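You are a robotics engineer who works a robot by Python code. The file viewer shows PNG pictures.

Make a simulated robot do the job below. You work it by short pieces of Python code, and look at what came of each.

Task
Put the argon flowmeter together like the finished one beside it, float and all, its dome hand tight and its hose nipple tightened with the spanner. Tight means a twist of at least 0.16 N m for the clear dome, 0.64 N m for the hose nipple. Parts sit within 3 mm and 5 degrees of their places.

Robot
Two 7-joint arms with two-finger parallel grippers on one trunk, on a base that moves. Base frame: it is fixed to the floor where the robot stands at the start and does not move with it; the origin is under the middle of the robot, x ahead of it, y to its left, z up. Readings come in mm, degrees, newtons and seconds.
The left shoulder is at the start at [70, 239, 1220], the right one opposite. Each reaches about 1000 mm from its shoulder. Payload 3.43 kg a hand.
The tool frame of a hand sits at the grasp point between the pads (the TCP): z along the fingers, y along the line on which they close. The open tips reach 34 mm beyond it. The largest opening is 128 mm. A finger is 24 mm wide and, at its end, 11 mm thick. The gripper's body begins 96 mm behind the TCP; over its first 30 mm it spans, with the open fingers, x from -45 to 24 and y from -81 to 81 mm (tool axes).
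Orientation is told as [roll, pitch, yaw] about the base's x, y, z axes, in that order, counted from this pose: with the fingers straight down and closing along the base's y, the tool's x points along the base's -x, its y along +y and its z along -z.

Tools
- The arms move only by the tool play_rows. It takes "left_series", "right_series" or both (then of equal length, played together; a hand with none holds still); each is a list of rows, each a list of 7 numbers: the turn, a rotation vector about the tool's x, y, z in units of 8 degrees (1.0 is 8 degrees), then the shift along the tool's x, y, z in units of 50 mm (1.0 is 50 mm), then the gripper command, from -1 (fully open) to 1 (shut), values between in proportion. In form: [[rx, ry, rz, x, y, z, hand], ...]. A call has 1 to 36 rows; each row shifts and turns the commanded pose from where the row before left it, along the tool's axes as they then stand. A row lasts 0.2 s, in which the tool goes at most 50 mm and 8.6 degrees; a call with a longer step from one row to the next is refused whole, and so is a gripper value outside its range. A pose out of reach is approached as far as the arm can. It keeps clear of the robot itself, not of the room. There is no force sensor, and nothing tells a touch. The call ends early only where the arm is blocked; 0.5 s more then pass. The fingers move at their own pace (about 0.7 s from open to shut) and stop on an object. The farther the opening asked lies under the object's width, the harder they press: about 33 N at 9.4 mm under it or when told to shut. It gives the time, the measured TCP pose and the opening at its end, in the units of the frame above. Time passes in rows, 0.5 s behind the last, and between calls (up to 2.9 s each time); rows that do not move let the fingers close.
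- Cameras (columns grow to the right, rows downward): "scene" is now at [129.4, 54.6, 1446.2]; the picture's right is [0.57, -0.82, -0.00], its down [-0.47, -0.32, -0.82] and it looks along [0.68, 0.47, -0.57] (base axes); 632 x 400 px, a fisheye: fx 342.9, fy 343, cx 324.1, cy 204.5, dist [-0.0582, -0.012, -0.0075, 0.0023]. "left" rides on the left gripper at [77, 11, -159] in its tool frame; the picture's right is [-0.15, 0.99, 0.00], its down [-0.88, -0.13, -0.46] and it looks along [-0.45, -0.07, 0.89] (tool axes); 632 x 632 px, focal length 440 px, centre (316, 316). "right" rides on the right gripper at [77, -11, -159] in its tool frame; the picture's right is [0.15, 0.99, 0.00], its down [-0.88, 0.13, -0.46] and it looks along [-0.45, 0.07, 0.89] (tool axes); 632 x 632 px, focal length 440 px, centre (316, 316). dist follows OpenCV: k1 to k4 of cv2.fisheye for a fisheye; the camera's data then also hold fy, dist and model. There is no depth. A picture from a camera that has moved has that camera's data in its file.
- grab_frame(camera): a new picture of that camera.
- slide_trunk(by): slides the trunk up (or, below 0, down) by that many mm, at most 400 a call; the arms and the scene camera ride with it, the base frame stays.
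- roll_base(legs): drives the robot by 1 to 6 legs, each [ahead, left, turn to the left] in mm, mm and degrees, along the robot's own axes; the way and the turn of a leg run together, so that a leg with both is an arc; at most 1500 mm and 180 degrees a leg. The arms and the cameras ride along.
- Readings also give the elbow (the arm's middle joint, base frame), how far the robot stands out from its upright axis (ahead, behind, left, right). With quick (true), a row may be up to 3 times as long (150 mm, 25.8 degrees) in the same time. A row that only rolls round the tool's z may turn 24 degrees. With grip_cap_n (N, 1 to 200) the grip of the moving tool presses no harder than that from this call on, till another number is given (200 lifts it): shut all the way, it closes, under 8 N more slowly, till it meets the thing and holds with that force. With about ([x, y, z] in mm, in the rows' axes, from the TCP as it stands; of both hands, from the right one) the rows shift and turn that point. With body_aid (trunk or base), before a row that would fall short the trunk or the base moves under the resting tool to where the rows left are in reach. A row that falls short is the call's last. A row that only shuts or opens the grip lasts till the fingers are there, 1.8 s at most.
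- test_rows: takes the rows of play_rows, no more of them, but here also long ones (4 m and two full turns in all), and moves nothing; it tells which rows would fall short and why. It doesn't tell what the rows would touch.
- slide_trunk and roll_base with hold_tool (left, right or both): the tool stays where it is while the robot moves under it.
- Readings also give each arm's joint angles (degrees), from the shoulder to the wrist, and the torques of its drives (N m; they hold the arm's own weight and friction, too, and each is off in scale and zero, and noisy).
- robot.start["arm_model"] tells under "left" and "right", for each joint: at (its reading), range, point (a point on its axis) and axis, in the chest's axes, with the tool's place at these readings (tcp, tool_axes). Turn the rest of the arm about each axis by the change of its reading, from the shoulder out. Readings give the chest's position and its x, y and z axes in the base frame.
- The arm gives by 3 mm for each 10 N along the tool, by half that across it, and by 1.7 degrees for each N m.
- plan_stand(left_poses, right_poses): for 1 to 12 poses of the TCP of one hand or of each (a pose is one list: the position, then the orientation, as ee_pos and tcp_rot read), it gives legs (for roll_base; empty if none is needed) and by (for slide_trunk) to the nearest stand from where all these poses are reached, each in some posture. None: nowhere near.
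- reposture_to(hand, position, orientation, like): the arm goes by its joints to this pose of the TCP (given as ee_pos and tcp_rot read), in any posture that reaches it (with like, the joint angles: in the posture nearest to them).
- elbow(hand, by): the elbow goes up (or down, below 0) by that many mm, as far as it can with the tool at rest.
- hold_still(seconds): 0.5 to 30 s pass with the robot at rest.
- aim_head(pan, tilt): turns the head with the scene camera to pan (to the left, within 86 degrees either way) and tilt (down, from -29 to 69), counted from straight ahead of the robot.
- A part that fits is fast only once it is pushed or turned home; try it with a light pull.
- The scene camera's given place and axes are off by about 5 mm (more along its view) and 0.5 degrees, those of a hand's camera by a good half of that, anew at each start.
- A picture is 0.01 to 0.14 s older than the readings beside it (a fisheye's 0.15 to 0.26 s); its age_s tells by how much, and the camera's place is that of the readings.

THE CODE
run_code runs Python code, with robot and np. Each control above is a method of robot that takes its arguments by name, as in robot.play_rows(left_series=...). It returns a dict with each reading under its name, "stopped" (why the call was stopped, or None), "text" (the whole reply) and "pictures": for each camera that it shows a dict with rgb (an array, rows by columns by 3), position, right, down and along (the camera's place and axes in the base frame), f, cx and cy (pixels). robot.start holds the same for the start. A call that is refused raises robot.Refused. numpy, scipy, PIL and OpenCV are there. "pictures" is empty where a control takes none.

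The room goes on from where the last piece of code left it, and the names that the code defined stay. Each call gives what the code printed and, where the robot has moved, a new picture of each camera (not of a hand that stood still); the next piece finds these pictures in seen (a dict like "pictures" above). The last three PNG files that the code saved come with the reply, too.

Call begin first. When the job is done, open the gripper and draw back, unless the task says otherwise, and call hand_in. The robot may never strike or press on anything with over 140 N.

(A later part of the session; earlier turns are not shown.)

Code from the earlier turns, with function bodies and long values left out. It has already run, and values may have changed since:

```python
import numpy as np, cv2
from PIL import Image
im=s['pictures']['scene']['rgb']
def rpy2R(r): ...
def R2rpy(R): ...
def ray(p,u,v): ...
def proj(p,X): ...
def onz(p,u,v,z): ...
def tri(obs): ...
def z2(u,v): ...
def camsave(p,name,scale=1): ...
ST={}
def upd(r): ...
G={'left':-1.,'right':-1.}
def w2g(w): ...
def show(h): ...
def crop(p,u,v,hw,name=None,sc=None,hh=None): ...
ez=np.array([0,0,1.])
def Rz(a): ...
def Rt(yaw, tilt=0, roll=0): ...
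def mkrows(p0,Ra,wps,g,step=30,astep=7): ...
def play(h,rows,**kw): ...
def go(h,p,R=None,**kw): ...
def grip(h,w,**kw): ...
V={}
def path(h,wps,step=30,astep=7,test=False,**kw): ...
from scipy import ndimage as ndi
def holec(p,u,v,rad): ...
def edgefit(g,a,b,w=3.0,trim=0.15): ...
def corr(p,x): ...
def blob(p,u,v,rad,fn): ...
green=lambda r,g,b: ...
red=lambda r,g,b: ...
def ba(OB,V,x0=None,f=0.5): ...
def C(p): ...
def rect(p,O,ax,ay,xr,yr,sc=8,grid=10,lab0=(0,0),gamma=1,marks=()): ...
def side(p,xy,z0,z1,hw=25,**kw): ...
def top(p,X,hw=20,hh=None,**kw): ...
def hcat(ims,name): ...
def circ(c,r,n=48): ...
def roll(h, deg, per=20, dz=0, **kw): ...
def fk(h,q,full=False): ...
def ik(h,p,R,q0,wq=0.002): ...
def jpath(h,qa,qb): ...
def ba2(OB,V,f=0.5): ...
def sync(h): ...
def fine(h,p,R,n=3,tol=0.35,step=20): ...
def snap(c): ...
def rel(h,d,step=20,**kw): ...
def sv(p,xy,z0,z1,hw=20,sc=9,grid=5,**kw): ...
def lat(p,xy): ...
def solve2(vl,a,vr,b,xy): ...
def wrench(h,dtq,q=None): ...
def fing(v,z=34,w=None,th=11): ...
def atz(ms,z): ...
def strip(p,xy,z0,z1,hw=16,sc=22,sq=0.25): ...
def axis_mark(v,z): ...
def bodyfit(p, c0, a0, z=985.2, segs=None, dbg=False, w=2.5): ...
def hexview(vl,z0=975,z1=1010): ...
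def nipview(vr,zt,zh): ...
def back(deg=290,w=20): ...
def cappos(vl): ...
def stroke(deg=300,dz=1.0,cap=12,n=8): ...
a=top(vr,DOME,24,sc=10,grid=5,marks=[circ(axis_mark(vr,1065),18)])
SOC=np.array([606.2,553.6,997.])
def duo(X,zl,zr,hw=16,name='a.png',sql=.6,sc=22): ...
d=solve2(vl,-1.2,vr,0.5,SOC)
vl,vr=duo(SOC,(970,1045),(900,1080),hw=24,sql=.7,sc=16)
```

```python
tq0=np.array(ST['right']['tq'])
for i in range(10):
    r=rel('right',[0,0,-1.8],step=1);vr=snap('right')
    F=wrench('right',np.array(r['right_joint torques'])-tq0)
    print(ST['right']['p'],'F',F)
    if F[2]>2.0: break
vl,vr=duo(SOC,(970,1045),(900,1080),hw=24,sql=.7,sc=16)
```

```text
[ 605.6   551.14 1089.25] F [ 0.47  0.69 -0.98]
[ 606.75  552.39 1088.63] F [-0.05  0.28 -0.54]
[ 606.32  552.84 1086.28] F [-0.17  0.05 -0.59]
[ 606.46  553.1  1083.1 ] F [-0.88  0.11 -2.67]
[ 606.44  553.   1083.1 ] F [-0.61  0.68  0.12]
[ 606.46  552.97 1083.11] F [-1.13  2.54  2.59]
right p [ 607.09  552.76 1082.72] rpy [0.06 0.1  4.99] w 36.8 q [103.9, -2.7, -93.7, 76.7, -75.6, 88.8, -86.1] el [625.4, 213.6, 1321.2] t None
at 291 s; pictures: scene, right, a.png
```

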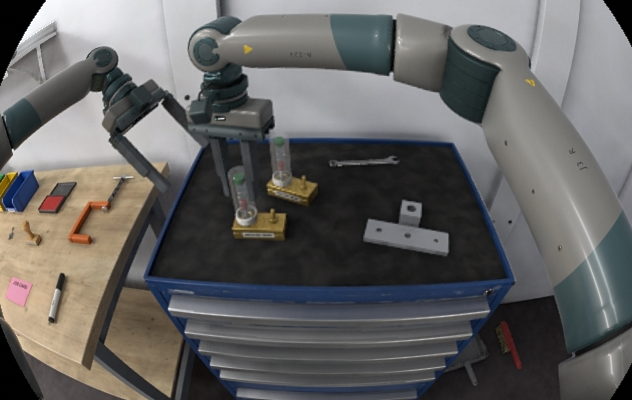

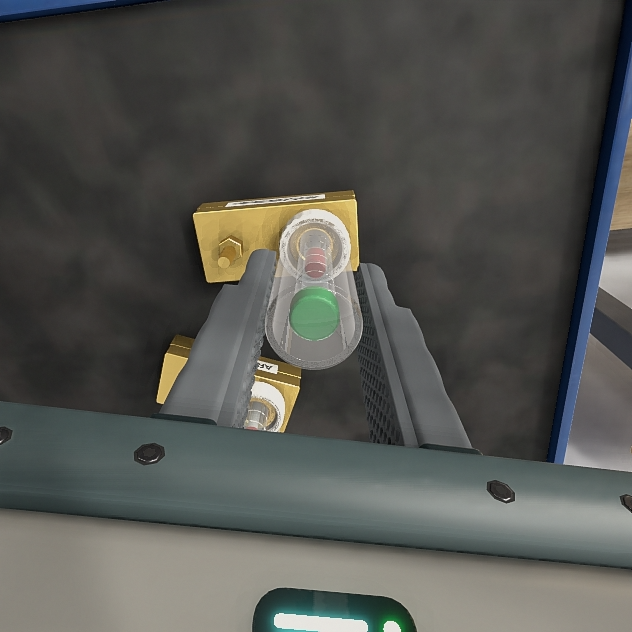

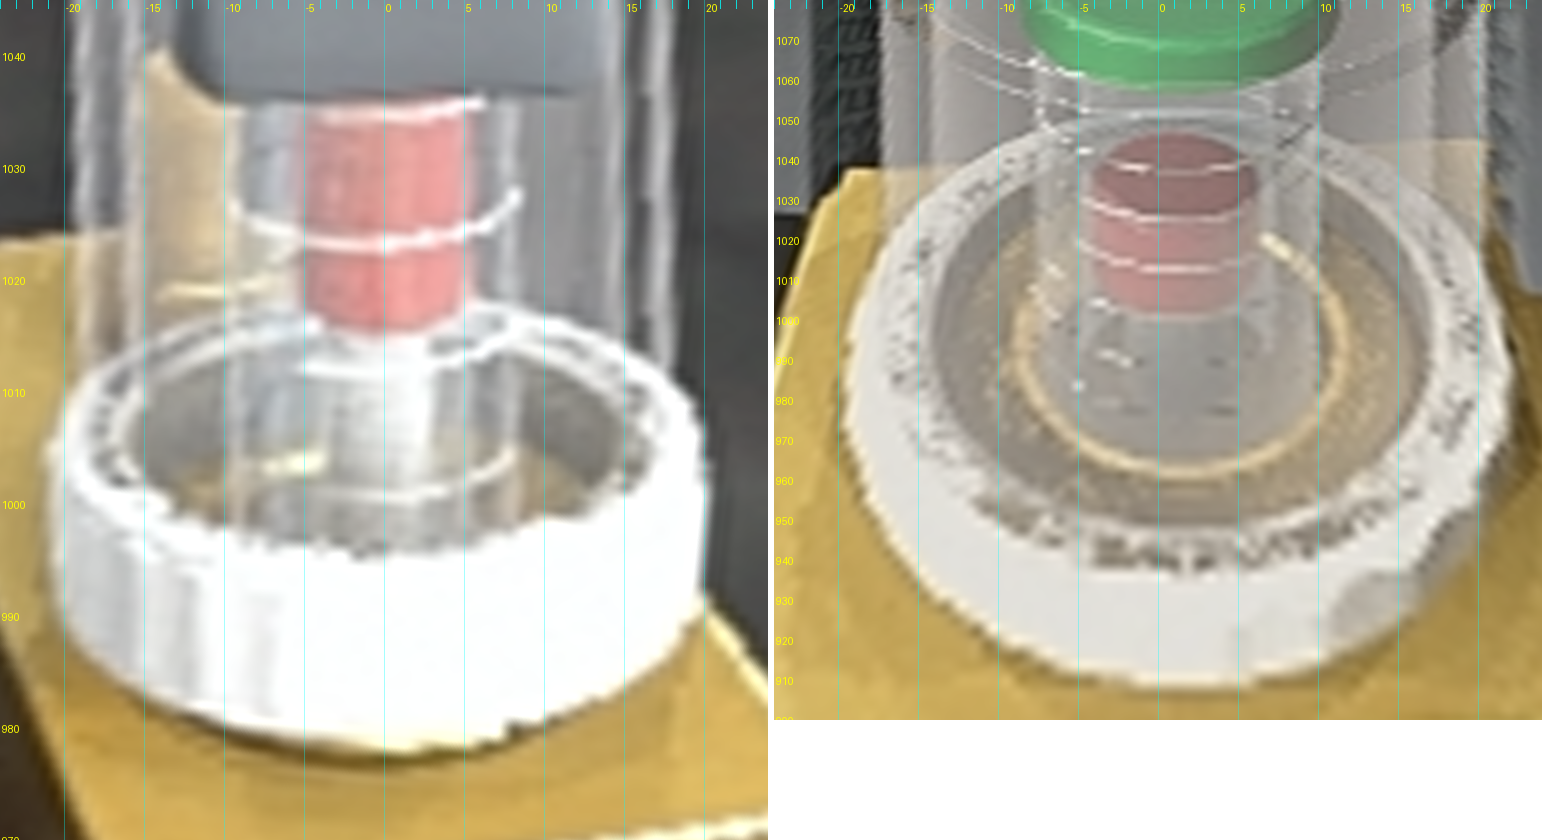

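```python
def bodypatch(vl):
    # left-camera patch on the body's left end face, for tracking shifts of the body
    u,v=proj(C(vl),[598,577,975]);u,v=int(u),int(v)
    return (u,v),cv2.cvtColor(vl['rgb'],cv2.COLOR_RGB2GRAY)[v-22:v+22,u-40:u+40].astype(np.float32)
def track(vl,ref):
    (u,v),t=ref;g=cv2.cvtColor(vl['rgb'],cv2.COLOR_RGB2GRAY)[v-42:v+42,u-60:u+60].astype(np.float32)
    m=cv2.matchTemplate(g,t,cv2.TM_CCOEFF_NORMED);y,x=np.unravel_index(m.argmax(),m.shape);return np.array([x-20,y-20])
def ringview(vl): return strip(vl,SOC,970,1025,24,sc=7,sq=1)
ref=bodypatch(vl);ims=[ringview(vl)]
for i in range(6):
    r=roll('right',38,per=10,dz=0.2);vl=snap('left');dc=track(vl,ref)
    print('  ',r['right_ee_pos'],'q7',r['right_joint angles'][6],'tq',r['right_joint torques'],'px',dc,r['stopped'])
    if i%2: ims.append(ringview(vl))
    if abs(dc[0])>3 or r['right_joint torques'][6]>0.15: break
hcat(ims,'a.png')
```

```text
[605.2, 553.3, 1083.8] q7 -48.9 tq [17.15, 4.68, 5.42, -1.87, -0.14, 0.53, -0.12] px [0 0] None
   [605.2, 553.3, 1083.6] q7 -11.6 tq [15.68, 5.18, 3.86, -2.25, -0.35, 0.47, -0.1] px [0 0] None
   [605.1, 553.3, 1083.4] q7 25.0 tq [15.86, 5.53, 3.72, -1.98, -0.29, 0.47, -0.08] px [0 0] None
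   [605.9, 553.0, 1083.6] q7 61.1 tq [15.53, 6.29, 4.2, -2.97, -0.28, 0.31, -0.07] px [0 0] None
   [605.9, 553.1, 1083.4] q7 96.3 tq [15.24, 6.37, 3.09, -2.94, -0.42, 0.24, -0.13] px [0 0] None
   [605.9, 553.1, 1083.2] q7 131.0 tq [14.53, 8.32, 2.66, -4.19, -0.45, 0.31, -0.06] px [0 0] None
at 299 s; pictures: scene, right, a.png
```

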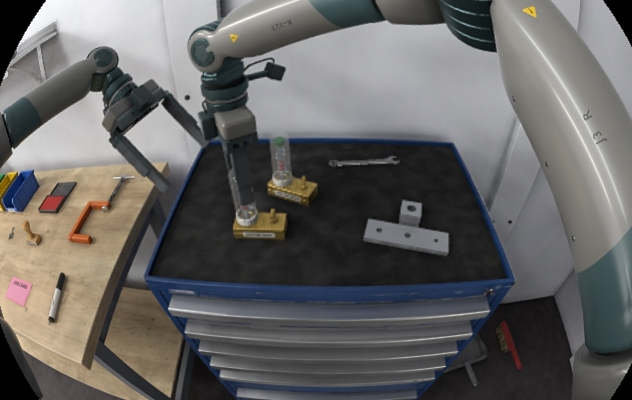

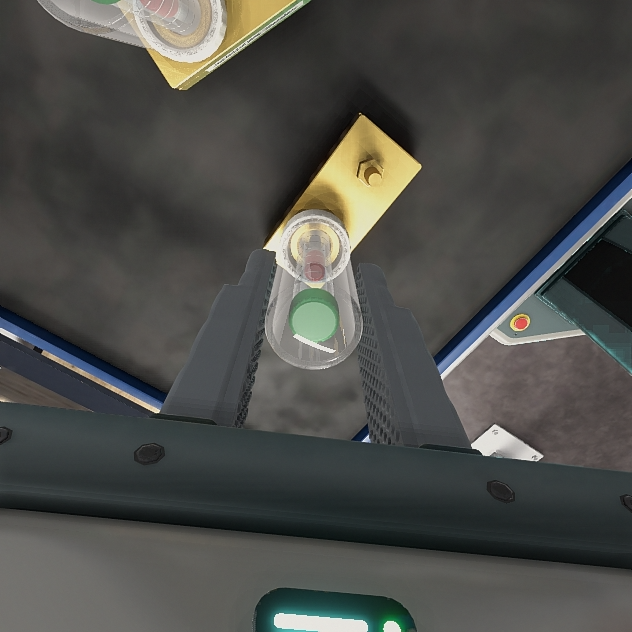

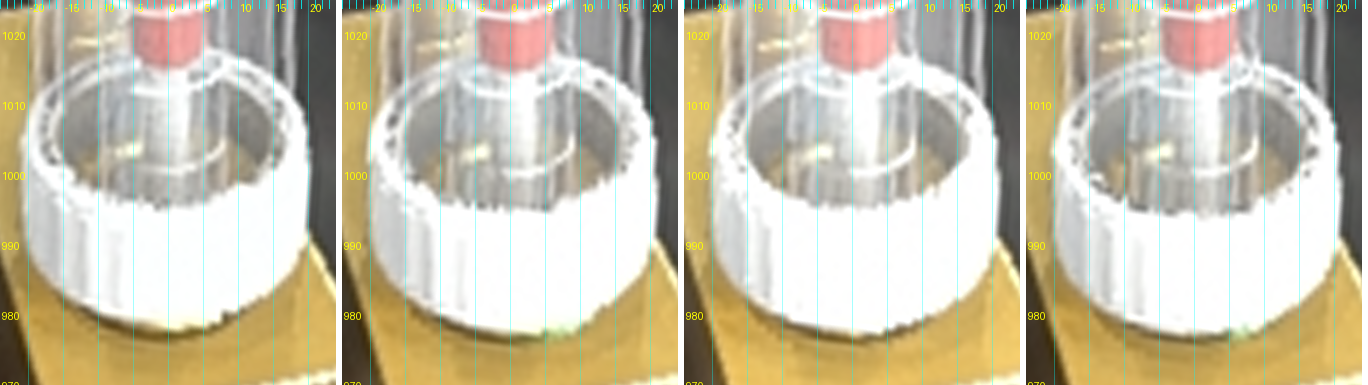

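```python
rel('right',[0,0,2.5])
grip('right',54)
roll('right',-292,per=22);vr=snap('right');show('right')
bf=bodyfit(vr,[613.4,531.6],18,segs=[('F',-44,20),('R',-19,19),('B',-44,0)]);print(bf)
BC=np.array([613.3,531.7,0]);BA=18.1
bl=np.array([-np.sin(np.radians(BA)),np.cos(np.radians(BA)),0]);bfw=np.array([bl[1],-bl[0],0])
RH_=Rt(BA+90,-58);HOLD=BC+28*bl+np.array([0,0,971.5])-34*RH_[:,2];print(HOLD,RH_[:,2],RH_[:,0])
snap('left');G['left']=w2g(76)
go('left',[555,720,1150],Rt(BA-90,50),step=20)
roll('left',-180,per=20);snap('left');show('left')
print(path('left',[(HOLD-75*RH_[:,2]+[0,0,20],RH_),(HOLD,RH_)],test=True,step=20))
```

```text
right p [ 606.91  552.44 1081.82] rpy [ 0.   -0.4  68.96] w 53.7 q [101.1, -2.3, -89.8, 77.4, -79.6, 91.6, -149.0] el [629.5, 210.0, 1301.2] t None
{'c': array([612.4, 532.7]), 'a': np.float64(18.06), 'grow': np.float64(1.16), 'hole': array([620.77, 507.03]), 'soc': array([605.27, 554.57]), 'mad': np.float64(0.04)}
[595.64 585.72 989.52] [ 0.26 -0.81 -0.53] [ 0.16 -0.5   0.85]
left p [ 554.02  719.53 1149.51] rpy [ -0.14  50.21 108.01] w 75.5 q [115.7, 62.9, -113.8, 90.3, 149.2, -71.9, 104.5] el [156.2, 884.5, 1302.3] t None
every row is in reach
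at 307 s; pictures: scene, right, left
```

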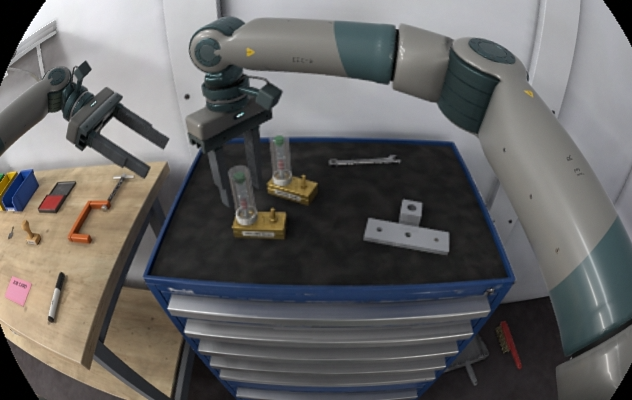

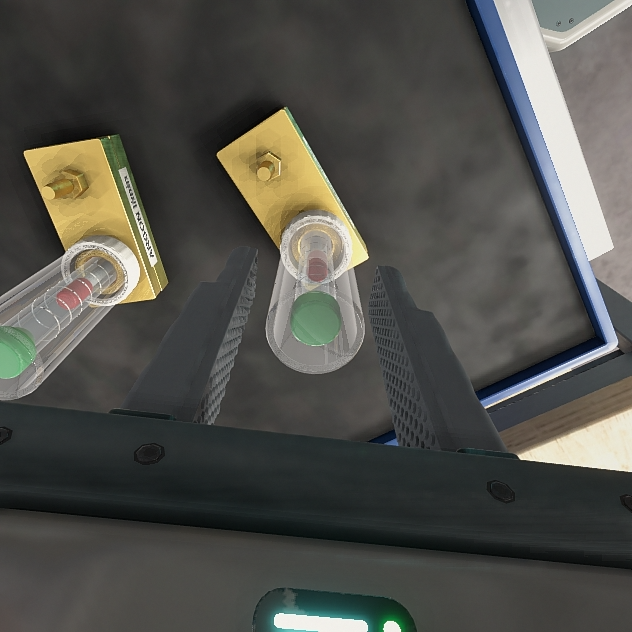

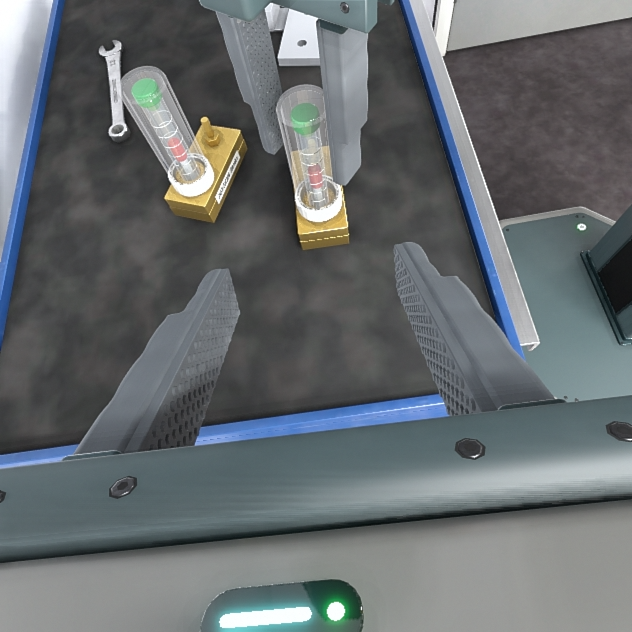

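```python
path('left',[(HOLD-85*RH_[:,2]+[0,0,25],RH_),(HOLD-50*RH_[:,2],RH_,10)],step=20)
vl=snap('left');show('left')
def box(c,a,z):
    f=np.array([np.cos(np.radians(a)),np.sin(np.radians(a)),0]);l=np.array([-f[1],f[0],0]);c=np.array([c[0],c[1],z])
    return np.array([c+22*i*f+48*j*l for i,j in[(1,1),(1,-1),(-1,-1),(-1,1),(1,1)]])
E=BC+48*bl
hcat([rect(vl,E,-bfw,ez,(-35,35),(945,1010),sc=10,grid=5,marks=[box(BC,BA,985.2),box(BC,BA,957)]),rect(vl,BC+[0,0,985.2],-bfw,-bl,(-35,35),(-60,55),sc=7,grid=5,marks=[box(BC,BA,985.2)])],'a.png')
print((vl['tp']-BC)@bfw,(vl['tp']-BC)@bl)
```

```text
left p [ 583.91  628.24 1016.33] rpy [  0.26  57.63 108.51] w 75.5 q [90.5, 59.8, -102.4, 97.9, 146.8, -53.0, 99.9] el [195.5, 884.6, 1216.7] t None
2.0542931743515753 100.89826755434905
at 311 s; pictures: scene, left, a.png
```

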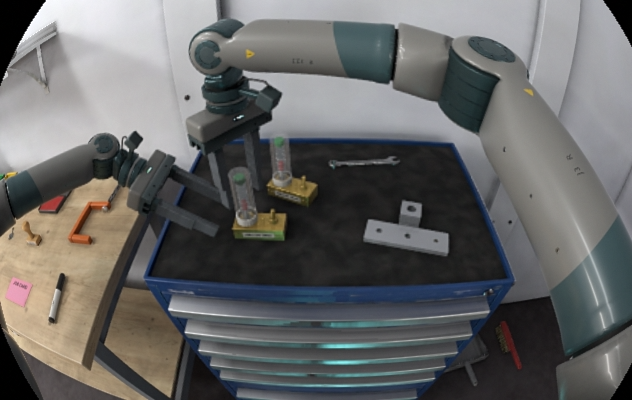

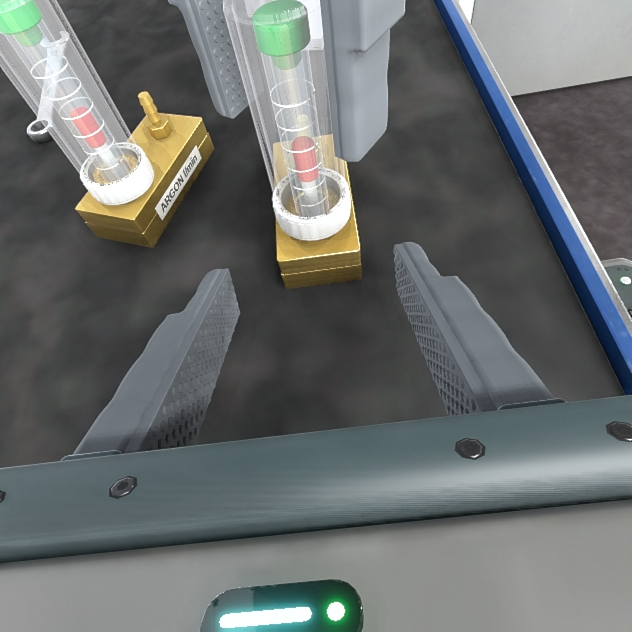

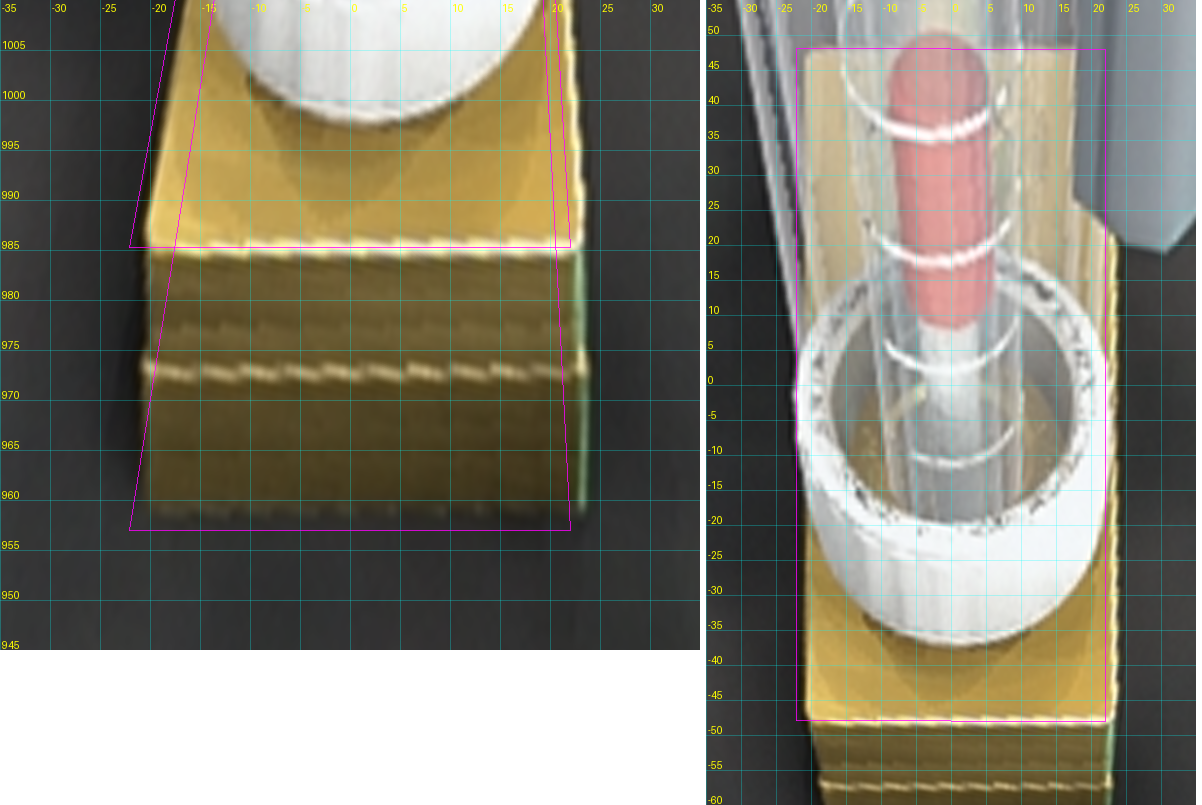

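```python
HOLD=BC+28*bl-1.4*bfw+np.array([0,0,972.8])-34*RH_[:,2]
path('left',[(HOLD-20*RH_[:,2],RH_),(HOLD,RH_,5)],step=10)
vl=snap('left');show('left')
print((vl['tp']-BC)@bfw,(vl['tp']-BC)@bl)
hcat([rect(vl,E,-bfw,ez,(-50,50),(945,1010),sc=10,grid=5,marks=[box(BC,BA,985.2)]+fing(vl))],'a.png')
```

```text
left p [594.68 583.31 990.72] rpy [ -0.35  58.23 107.65] w 75.5 q [87.4, 56.4, -102.3, 100.5, 144.9, -46.5, 101.0] el [217.2, 878.4, 1204.2] t None
-1.6676483412128429 54.842769462073406
at 313 s; pictures: scene, left, a.png
```

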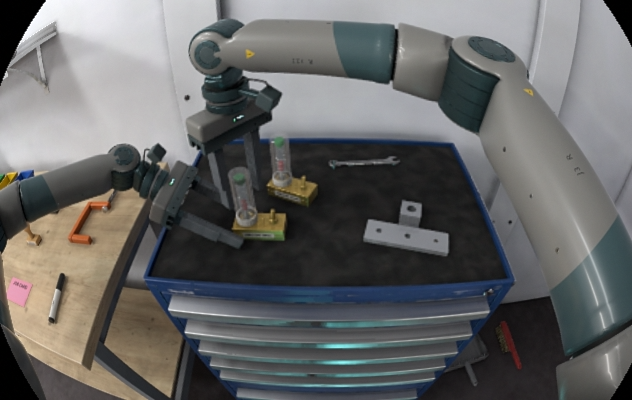

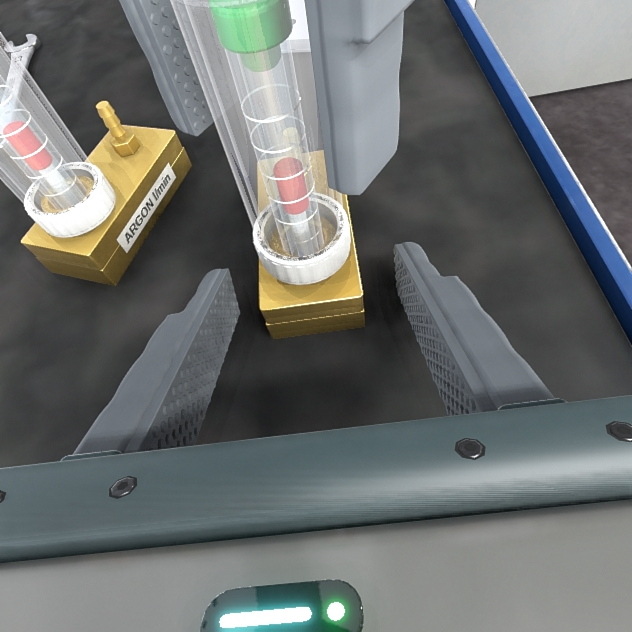

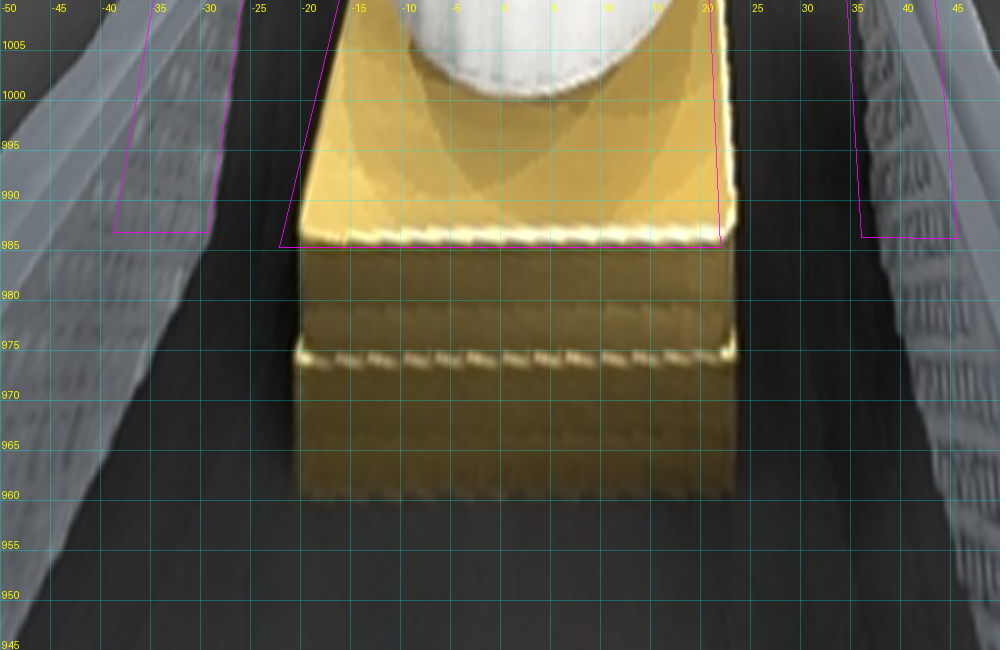

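```python
r=grip('left',0,grip_cap_n=10);robot.hold_still(seconds=0.5)
r=grip('left',0,grip_cap_n=200);robot.hold_still(seconds=0.5)
vl=snap('left');show('left');print(ST['left']['tq'])
vr=snap('right');show('right')
def domeview(vr,zt,zr): return [top(vr,axis_mark(vr,zt),24,sc=10,grid=5,marks=[circ(axis_mark(vr,zt),18.4)]),top(vr,axis_mark(vr,zr),24,sc=10,grid=5,marks=[circ(axis_mark(vr,zr),20)])]
hcat(domeview(vr,1097.5,1004.5),'a.png')
```

```text
left p [594.67 583.21 990.46] rpy [ -0.06  58.38 107.8 ] w 43.8 q [87.1, 56.4, -102.0, 100.4, 145.0, -46.6, 100.9] el [219.2, 876.9, 1200.3] t None
[19.74, 0.02, 10.24, 1.05, 1.11, -0.53, -0.14]
right p [ 606.02  552.93 1081.11] rpy [ 0.   -0.47 68.96] w 53.7 q [101.6, -2.4, -90.8, 77.5, -78.9, 90.8, -149.0] el [625.7, 205.6, 1304.7] t None
at 317 s; pictures: scene, left, a.png
```

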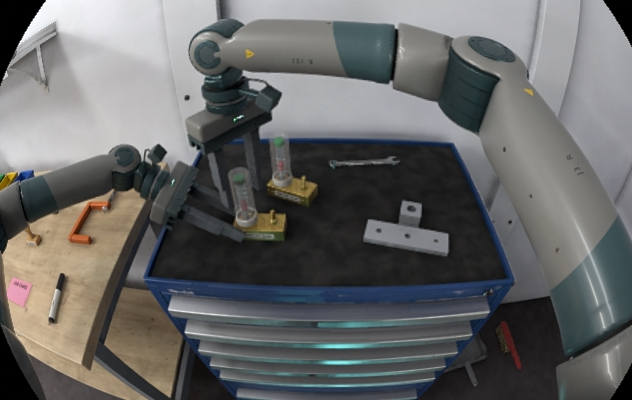

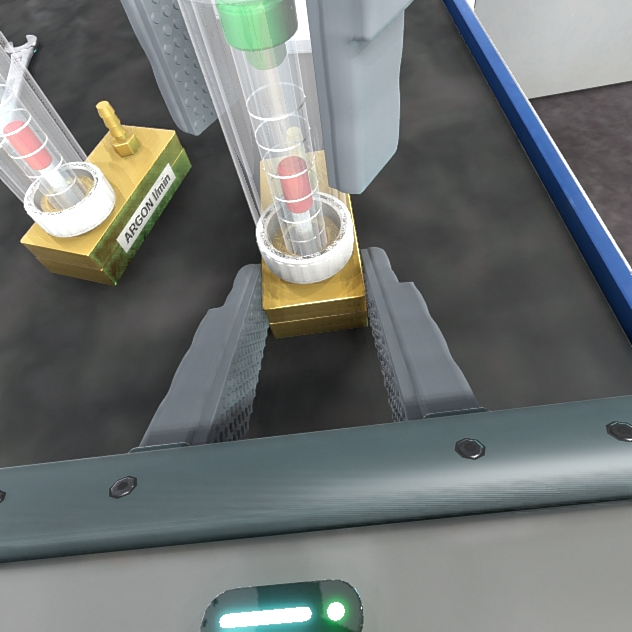

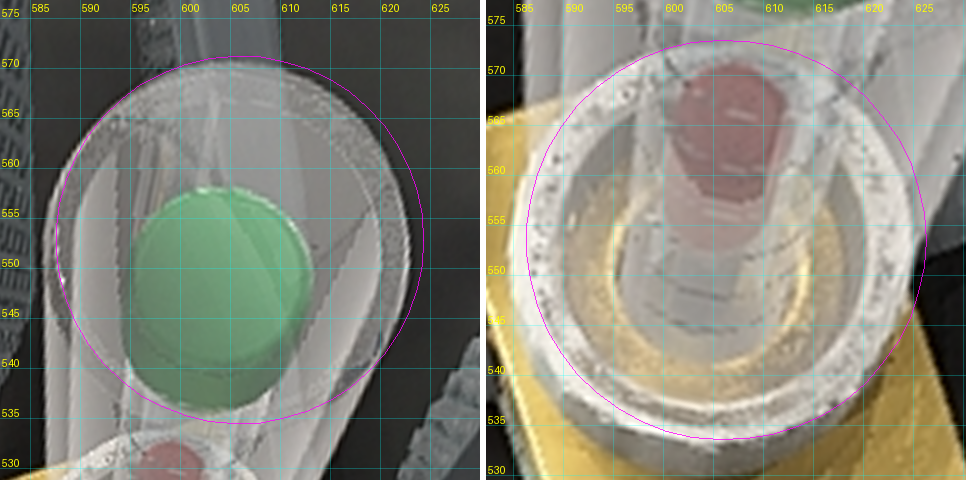

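```python
def ringl(vl): return crop(vl,305,235,60,sc=3)
def dstroke(deg=296,dz=1.2,cap=8,n=8,lim=0.1):
    grip('right',0,grip_cap_n=cap);robot.hold_still(seconds=0.7);done=0;ok=True;hi=0
    for i in range(n):
        r=roll('right',deg/n,per=10,dz=dz/n);done+=deg/n
        print('  ',r['right_ee_pos'],'q7',r['right_joint angles'][6],'tq7',r['right_joint torques'][6],'w',r['right_grip_width'],'L',r['left_tcp_rot'],r['stopped'])
        if r['right_joint torques'][6]>lim or r['stopped']: ok=False;break
    return done,ok
def dback(deg):
    grip('right',54);roll('right',-deg,per=22);vr=snap('right');vl=snap('left');show('right');return vl,vr
go('right',[604.8,552.6,1081],Rt(69));vr=snap('right');show('right')
ims=[ringl(vl)]
done,ok=dstroke()
vl,vr=dback(done);ims.append(ringl(vl))
hcat(ims,'b.png');hcat(domeview(vr,1096.3,1003.3),'a.png')
```

```text
right p [ 605.48  552.07 1080.47] rpy [ 0.04  0.36 68.88] w 53.7 q [101.6, -2.8, -90.8, 76.8, -78.4, 91.4, -149.2] el [628.0, 212.9, 1304.8] t None
   [605.0, 551.3, 1080.3] q7 -112.5 tq7 -0.09 w 37.2 L [0.0, 58.4, 107.6] None
   [605.2, 551.1, 1080.1] q7 -76.1 tq7 -0.05 w 37.2 L [0.1, 58.6, 107.6] None
   [605.1, 551.1, 1080.0] q7 -39.9 tq7 -0.13 w 37.2 L [0.1, 58.7, 107.7] None
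   [605.2, 551.4, 1079.9] q7 -3.9 tq7 -0.05 w 37.2 L [0.3, 58.5, 107.9] None
   [604.3, 551.7, 1079.0] q7 31.9 tq7 -0.01 w 37.2 L [0.2, 58.5, 107.9] None
   [604.1, 551.8, 1078.9] q7 66.9 tq7 -0.15 w 37.2 L [0.1, 58.5, 107.8] None
   [604.1, 552.0, 1078.7] q7 101.3 tq7 -0.08 w 37.2 L [0.1, 58.5, 107.8] None
   [604.2, 552.2, 1078.6] q7 135.0 tq7 -0.11 w 37.2 L [0.3, 58.4, 108.0] None
right p [ 606.1   551.48 1081.24] rpy [ 0.01  0.4  68.86] w 53.7 q [101.3, -2.7, -90.2, 76.7, -78.9, 92.1, -149.3] el [628.3, 212.7, 1304.2] t None
at 334 s; pictures: scene, b.png, a.png
```

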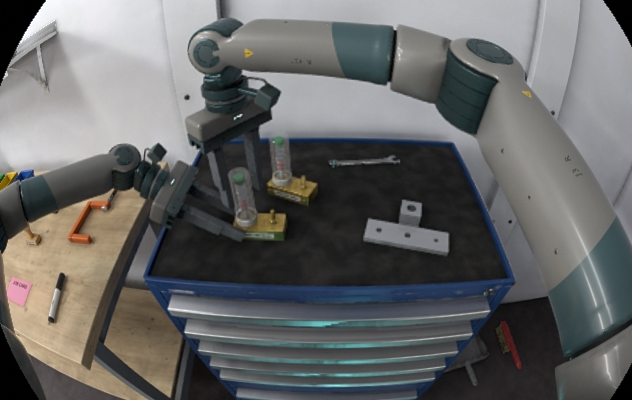

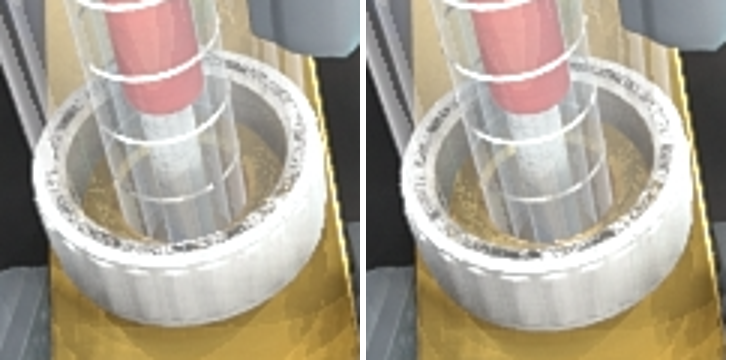

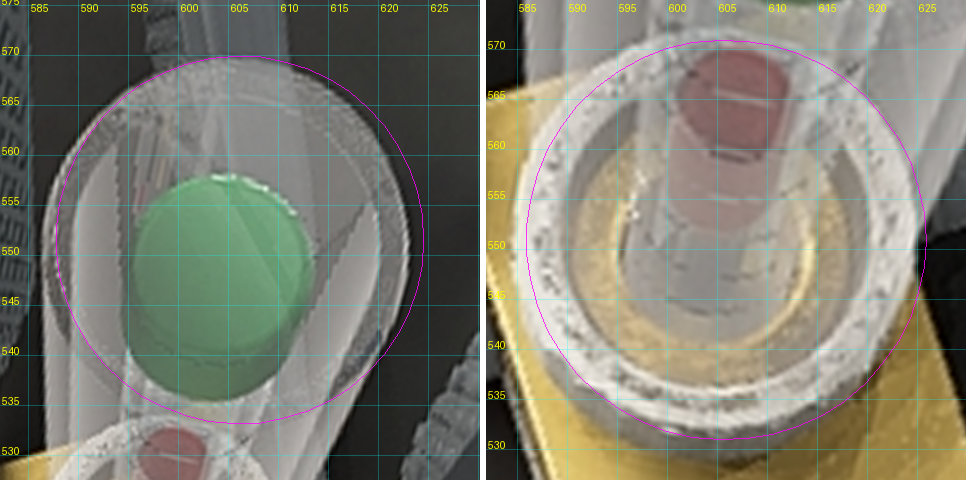

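```python
go('right',[604.9,551.7,1080],Rt(69,-0.05));vr=snap('right');show('right')
ims=[ringl(vl)]
for k in range(2):
    done,ok=dstroke()
    vl,vr=dback(done);ims.append(ringl(vl))
    if not ok: break
hcat(ims,'b.png');hcat(domeview(vr,1094,1001),'a.png')
```

```text
right p [ 604.9   551.13 1079.84] rpy [-0.07 -0.21 68.95] w 53.7 q [101.3, -2.5, -90.2, 77.4, -79.2, 91.5, -148.8] el [628.3, 208.6, 1300.0] t None
   [604.1, 551.0, 1079.9] q7 -112.1 tq7 -0.05 w 36.6 L [-0.1, 58.5, 107.4] None
   [603.9, 550.6, 1079.8] q7 -75.4 tq7 0.05 w 36.6 L [0.0, 58.3, 107.5] None
   [603.7, 551.6, 1079.2] q7 -39.3 tq7 -0.04 w 36.6 L [0.0, 58.2, 107.5] None
   [603.6, 551.5, 1079.1] q7 -3.5 tq7 -0.03 w 36.6 L [0.0, 58.2, 107.6] None
   [603.5, 551.7, 1078.9] q7 32.5 tq7 -0.11 w 36.6 L [0.0, 58.3, 107.6] None
   [604.0, 552.1, 1080.6] q7 67.8 tq7 -0.07 w 36.6 L [0.0, 58.4, 107.5] None
   [604.1, 552.3, 1080.4] q7 102.5 tq7 -0.02 w 36.6 L [-0.1, 58.4, 107.5] None
   [604.4, 552.6, 1080.2] q7 136.1 tq7 -0.13 w 36.7 L [-0.1, 58.6, 107.5] None
right p [ 604.31  552.52 1079.95] rpy [ 0.06 -0.29 68.98] w 53.5 q [100.4, -2.5, -89.1, 77.5, -80.3, 92.3, -148.6] el [625.9, 210.9, 1297.0] t None
   [604.5, 552.5, 1078.9] q7 -112.0 tq7 -0.11 w 36.2 L [-0.1, 58.4, 107.6] None
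   [603.9, 551.7, 1080.1] q7 -75.3 tq7 -0.05 w 36.2 L [-0.2, 58.4, 107.4] None
   [603.8, 551.4, 1079.9] q7 -39.2 tq7 -0.03 w 36.2 L [0.1, 58.2, 107.7] None
   [603.8, 551.4, 1079.8] q7 -3.1 tq7 -0.09 w 36.2 L [0.1, 58.1, 107.8] None
   [603.7, 551.9, 1079.6] q7 32.6 tq7 -0.05 w 36.2 L [0.2, 58.1, 107.9] None
   [605.5, 552.1, 1078.7] q7 67.9 tq7 -0.01 w 36.2 L [0.3, 58.1, 108.0] None
   [605.1, 552.1, 1078.9] q7 102.0 tq7 0.31 w 36.4 L [0.0, 58.2, 107.6] None
right p [ 604.58  552.21 1080.25] rpy [-0.18  0.07 69.07] w 54.4 q [100.8, -2.7, -89.3, 77.3, -79.9, 92.6, -148.7] el [627.2, 212.4, 1297.2] t None
at 367 s; pictures: scene, b.png, a.png
```

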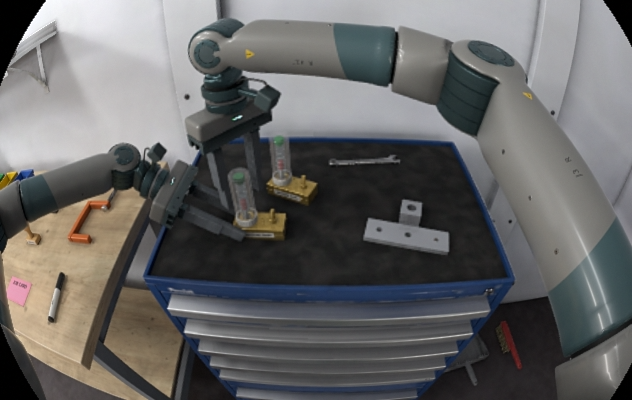

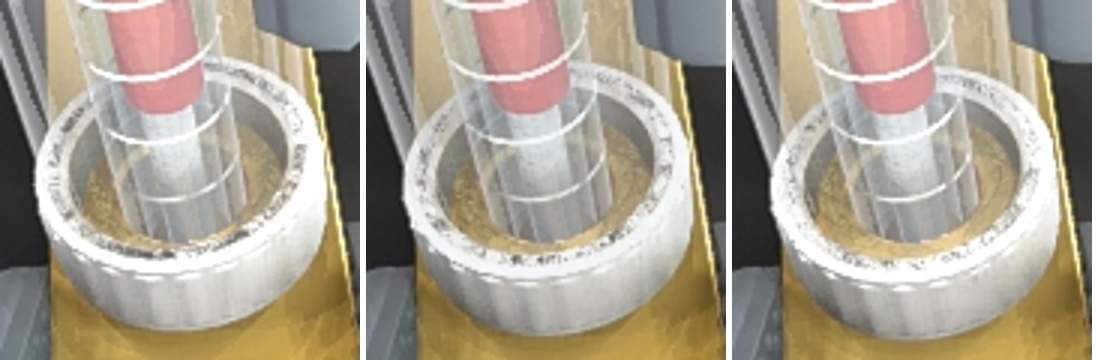

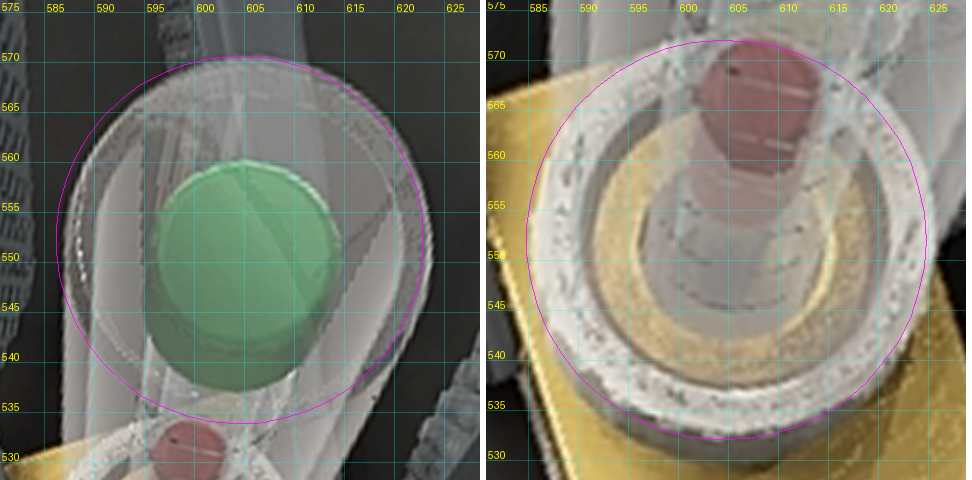

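```python
def avg(h,n=10):
    T=[];L=[]
    for i in range(n):
        r=robot.hold_still(seconds=0.5) if i==0 else robot.grab_frame(camera='scene')
        T.append(r['right_joint torques']);L.append(r['left_joint torques'])
    upd(r);T=np.array(T);return T.mean(0),T.std(0),np.array(L).mean(0)
def knurl(vl):
    a=np.radians(np.arange(-70,70,.25));out=[]
    c=np.array([605.3,552.3,0])
    for z in np.arange(989,998,.5):
        X=c+20*(np.cos(a)[:,None]*bl-np.sin(a)[:,None]*bfw)+[0,0,z];uv=proj(C(KV),X)
        out.append(ndi.map_coordinates(vl['rgb'].astype(float).mean(2),[uv[:,1],uv[:,0]],order=1))
    return np.array(out)
rel('right',[0.7,0.1,0]);roll('right',20,per=5)
b=avg('right',16);print('free',b[0],b[1]);show('right')
KV=snap('left');ks=[knurl(KV)]
grip('right',0,grip_cap_n=7);robot.hold_still(seconds=1.0)
a=avg('right',12);print('gripped',a[0][6]-b[0][6],ST['right']['w'],ST['right']['rpy']);ks.append(knurl(snap('left')))
for i in range(6):
    roll('right',1.0);a=avg('right',12);ks.append(knurl(snap('left')))
    print(i,'dtq7',round(a[0][6]-b[0][6],3),ST['right']['w'],ST['right']['rpy'],ST['right']['q'][6])
    if a[0][6]-b[0][6]>0.24: break
im=np.vstack([np.vstack([np.clip((k-ndi.gaussian_filter1d(k,40,axis=1))*8+128,0,255),np.zeros((1,k.shape[1]))]) for k in ks])
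Image.fromarray(im.astype(np.uint8)).resize((1400,im.shape[0]*4)).save('a.png')
```

```text
Traceback (most recent call last):
  File "code78", line 16, in <module>
    b=avg('right',16);print('free',b[0],b[1]);show('right')
  File "code78", line 6, in avg
    T.append(r['right_joint torques']);L.append(r['left_joint torques'])
             ~^^^^^^^^^^^^^^^^^^^^^^^
KeyError: 'right_joint torques'
at 369 s; pictures: scene, right
```

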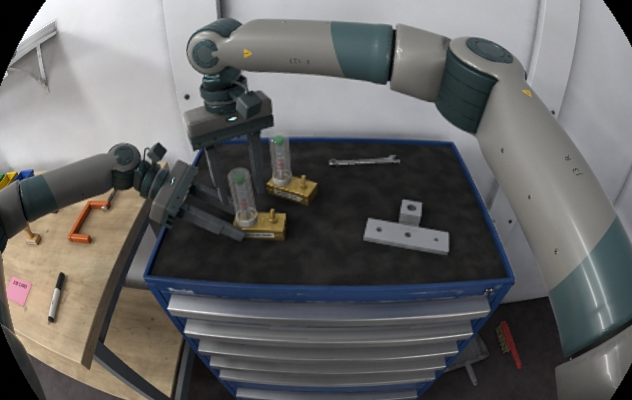

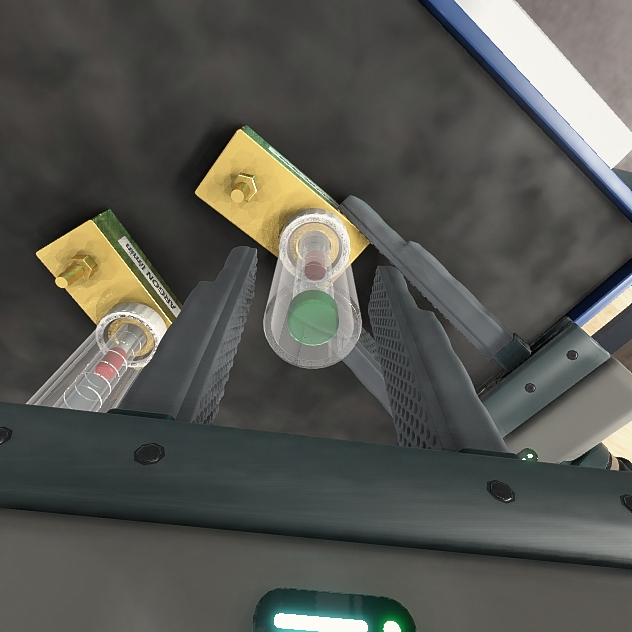

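```python
def avg(h,n=10):
    T=[];L=[]
    for i in range(n):
        r=robot.hold_still(seconds=0.5)
        T.append(r['right_joint torques']);L.append(r['left_joint torques'])
    upd(r);T=np.array(T);return T.mean(0),T.std(0),np.array(L).mean(0)
b=avg('right',14);print('free',b[0],b[1]);show('right')
KV=snap('left');ks=[knurl(KV)]
grip('right',0,grip_cap_n=7);robot.hold_still(seconds=1.0)
a=avg('right',8);print('gripped',a[0][6]-b[0][6],ST['right']['w'],ST['right']['rpy']);ks.append(knurl(snap('left')))
for i in range(6):
    roll('right',1.0);a=avg('right',8);ks.append(knurl(snap('left')))
    print(i,'dtq7',round(a[0][6]-b[0][6],3),ST['right']['w'],ST['right']['rpy'],ST['right']['q'][6])
    if a[0][6]-b[0][6]>0.24: break
im=np.vstack([np.vstack([np.clip((k-ndi.gaussian_filter1d(k,40,axis=1))*8+128,0,255),np.zeros((1,k.shape[1]))]) for k in ks])
Image.fromarray(im.astype(np.uint8)).resize((1400,im.shape[0]*4)).save('a.png')
```

```text
free [18.39  3.61  8.48 -1.62 -0.13  0.17 -0.12] [0.33 0.36 0.41 0.29 0.04 0.04 0.05]
right p [ 604.6  553.2 1079.2] rpy [-0.1, 0.0, 48.7] w 54.4 q [101.3, -2.9, -90.1, 76.8, -79.1, 91.9, -129.0] el [625.9, 214.4, 1302.0] t 375.8
gripped 0.027500000000000024 36.3 [-0.1, -0.1, 48.6]
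0 dtq7 0.213 36.3 [-0.1, 0.0, 48.3] -128.4
1 dtq7 0.262 36.3 [-0.1, 0.1, 47.1] -127.2
at 392 s; pictures: scene, right, a.png
```

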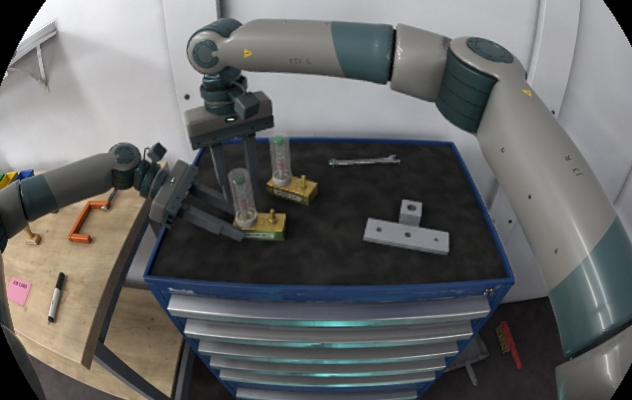

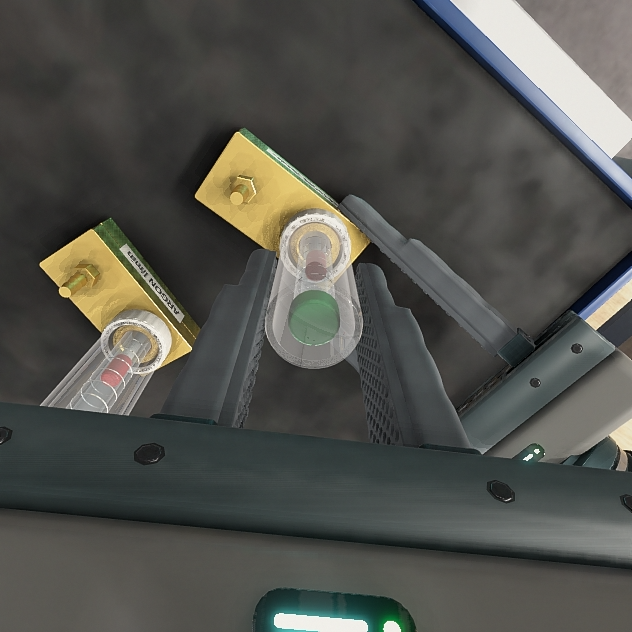

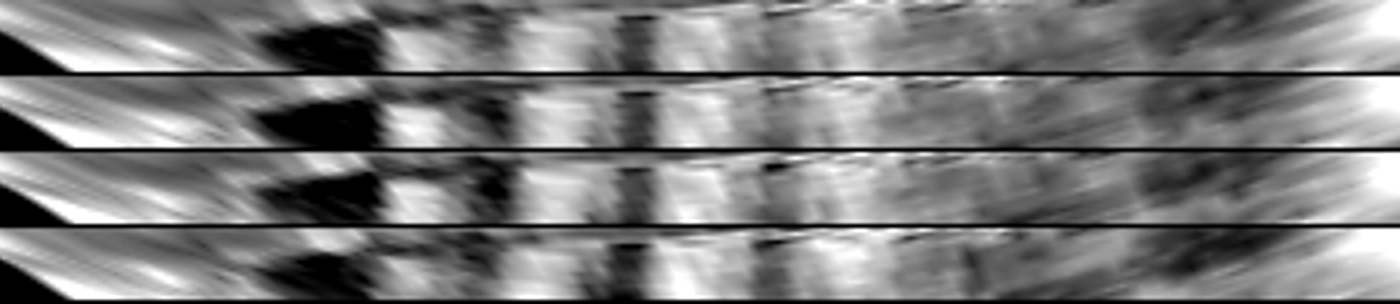

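```python
for i in range(4):
    roll('right',1.5);a=avg('right',8);ks.append(knurl(snap('left')))
    print(i,'dtq7',round(a[0][6]-b[0][6],3),ST['right']['w'],ST['right']['rpy'],ST['right']['q'][6])
    if a[0][6]-b[0][6]>0.29: break
im=np.vstack([np.vstack([np.clip((k-ndi.gaussian_filter1d(k,40,axis=1))*8+128,0,255),np.zeros((1,k.shape[1]))]) for k in ks])
Image.fromarray(im.astype(np.uint8)).resize((1400,im.shape[0]*4)).save('a.png')
```

```text
0 dtq7 0.31 36.3 [0.0, 0.1, 46.1] -126.1
at 396 s; pictures: scene, a.png
```

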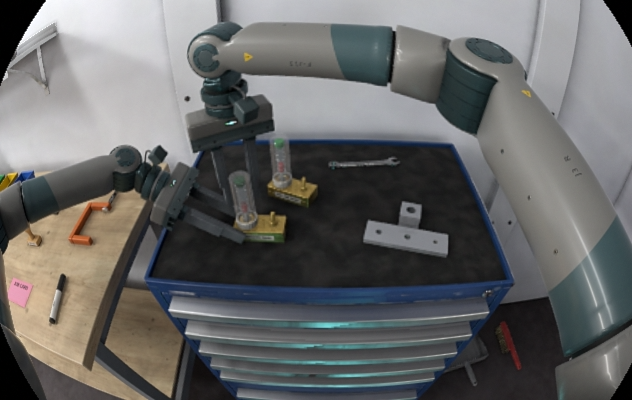

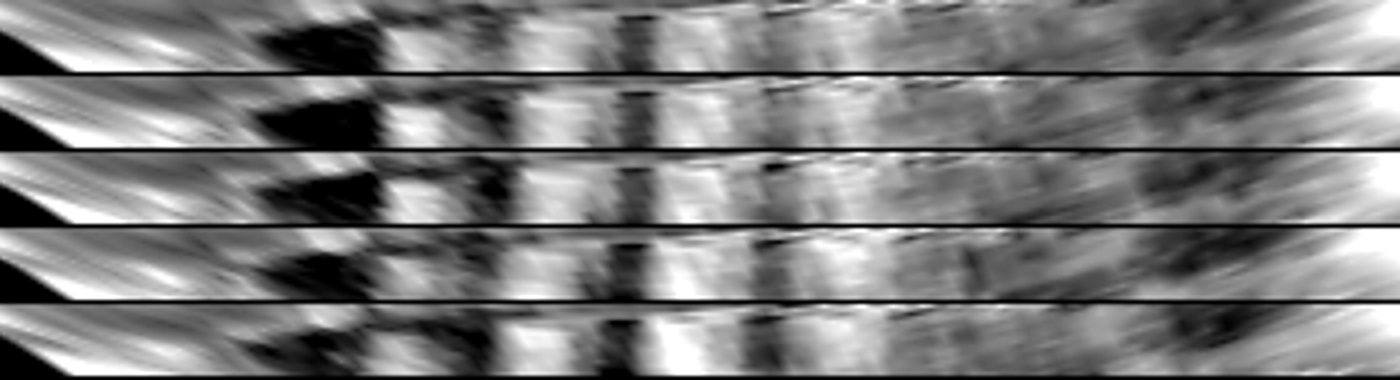

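```python
grip('right',56)
rel('right',[0,0,85],step=15);vr=snap('right');show('right');V['r12']=vr
for p,R in [([897,407,994],Rt(27)),([897,407,994],Rt(27,10)),([880,400,1060],Rt(27,5))]:
    q,e=ik('right',np.array(p,float),R,ST['right']['q']);print(p,np.round(q),round(e,1),fk('right',q,True)[2][3])
G['right']=w2g(60)
path('right',[([680,440,1175],Rt(27)),([800,380,1150],Rt(27)),([860,385,1070],Rt(27,5))],step=25)
vr=snap('right');show('right');V['s1']=vr
hcat([top(vr,[897,407,964],60,95,sc=5.2,grid=10),top(V['r6'],[897,407,964],60,95,sc=5.2,grid=10) if 0 else top(V['r4'],[897,407,964],60,95,sc=5.2,grid=10)],'a.png')
```

```text
right p [ 604.15  550.67 1164.97] rpy [-0.1   0.19 45.55] w 56.6 q [107.4, -3.5, -86.5, 72.5, -74.2, 97.3, -128.0] el [611.5, 210.5, 1353.7] t None
[897, 407, 994] [  92.    3.  -96.   33.  -84.   89. -158.] 0.0 [ 653.6   172.25 1233.91]
[897, 407, 994] [  93.   12.  -96.   54.  -90.   79. -145.] 0.0 [ 672.74  107.38 1238.63]
[880, 400, 1060] [  98.   11.  -95.   52.  -85.   88. -147.] 0.0 [ 667.83  114.18 1276.47]
right p [ 860.95  384.86 1069.09] rpy [ 0.12 -4.98 27.19] w 60.5 q [98.4, 16.4, -92.4, 62.7, -86.1, 89.5, -140.9] el [673.5, 80.3, 1284.5] t None
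at 403 s; pictures: scene, right, a.png
```

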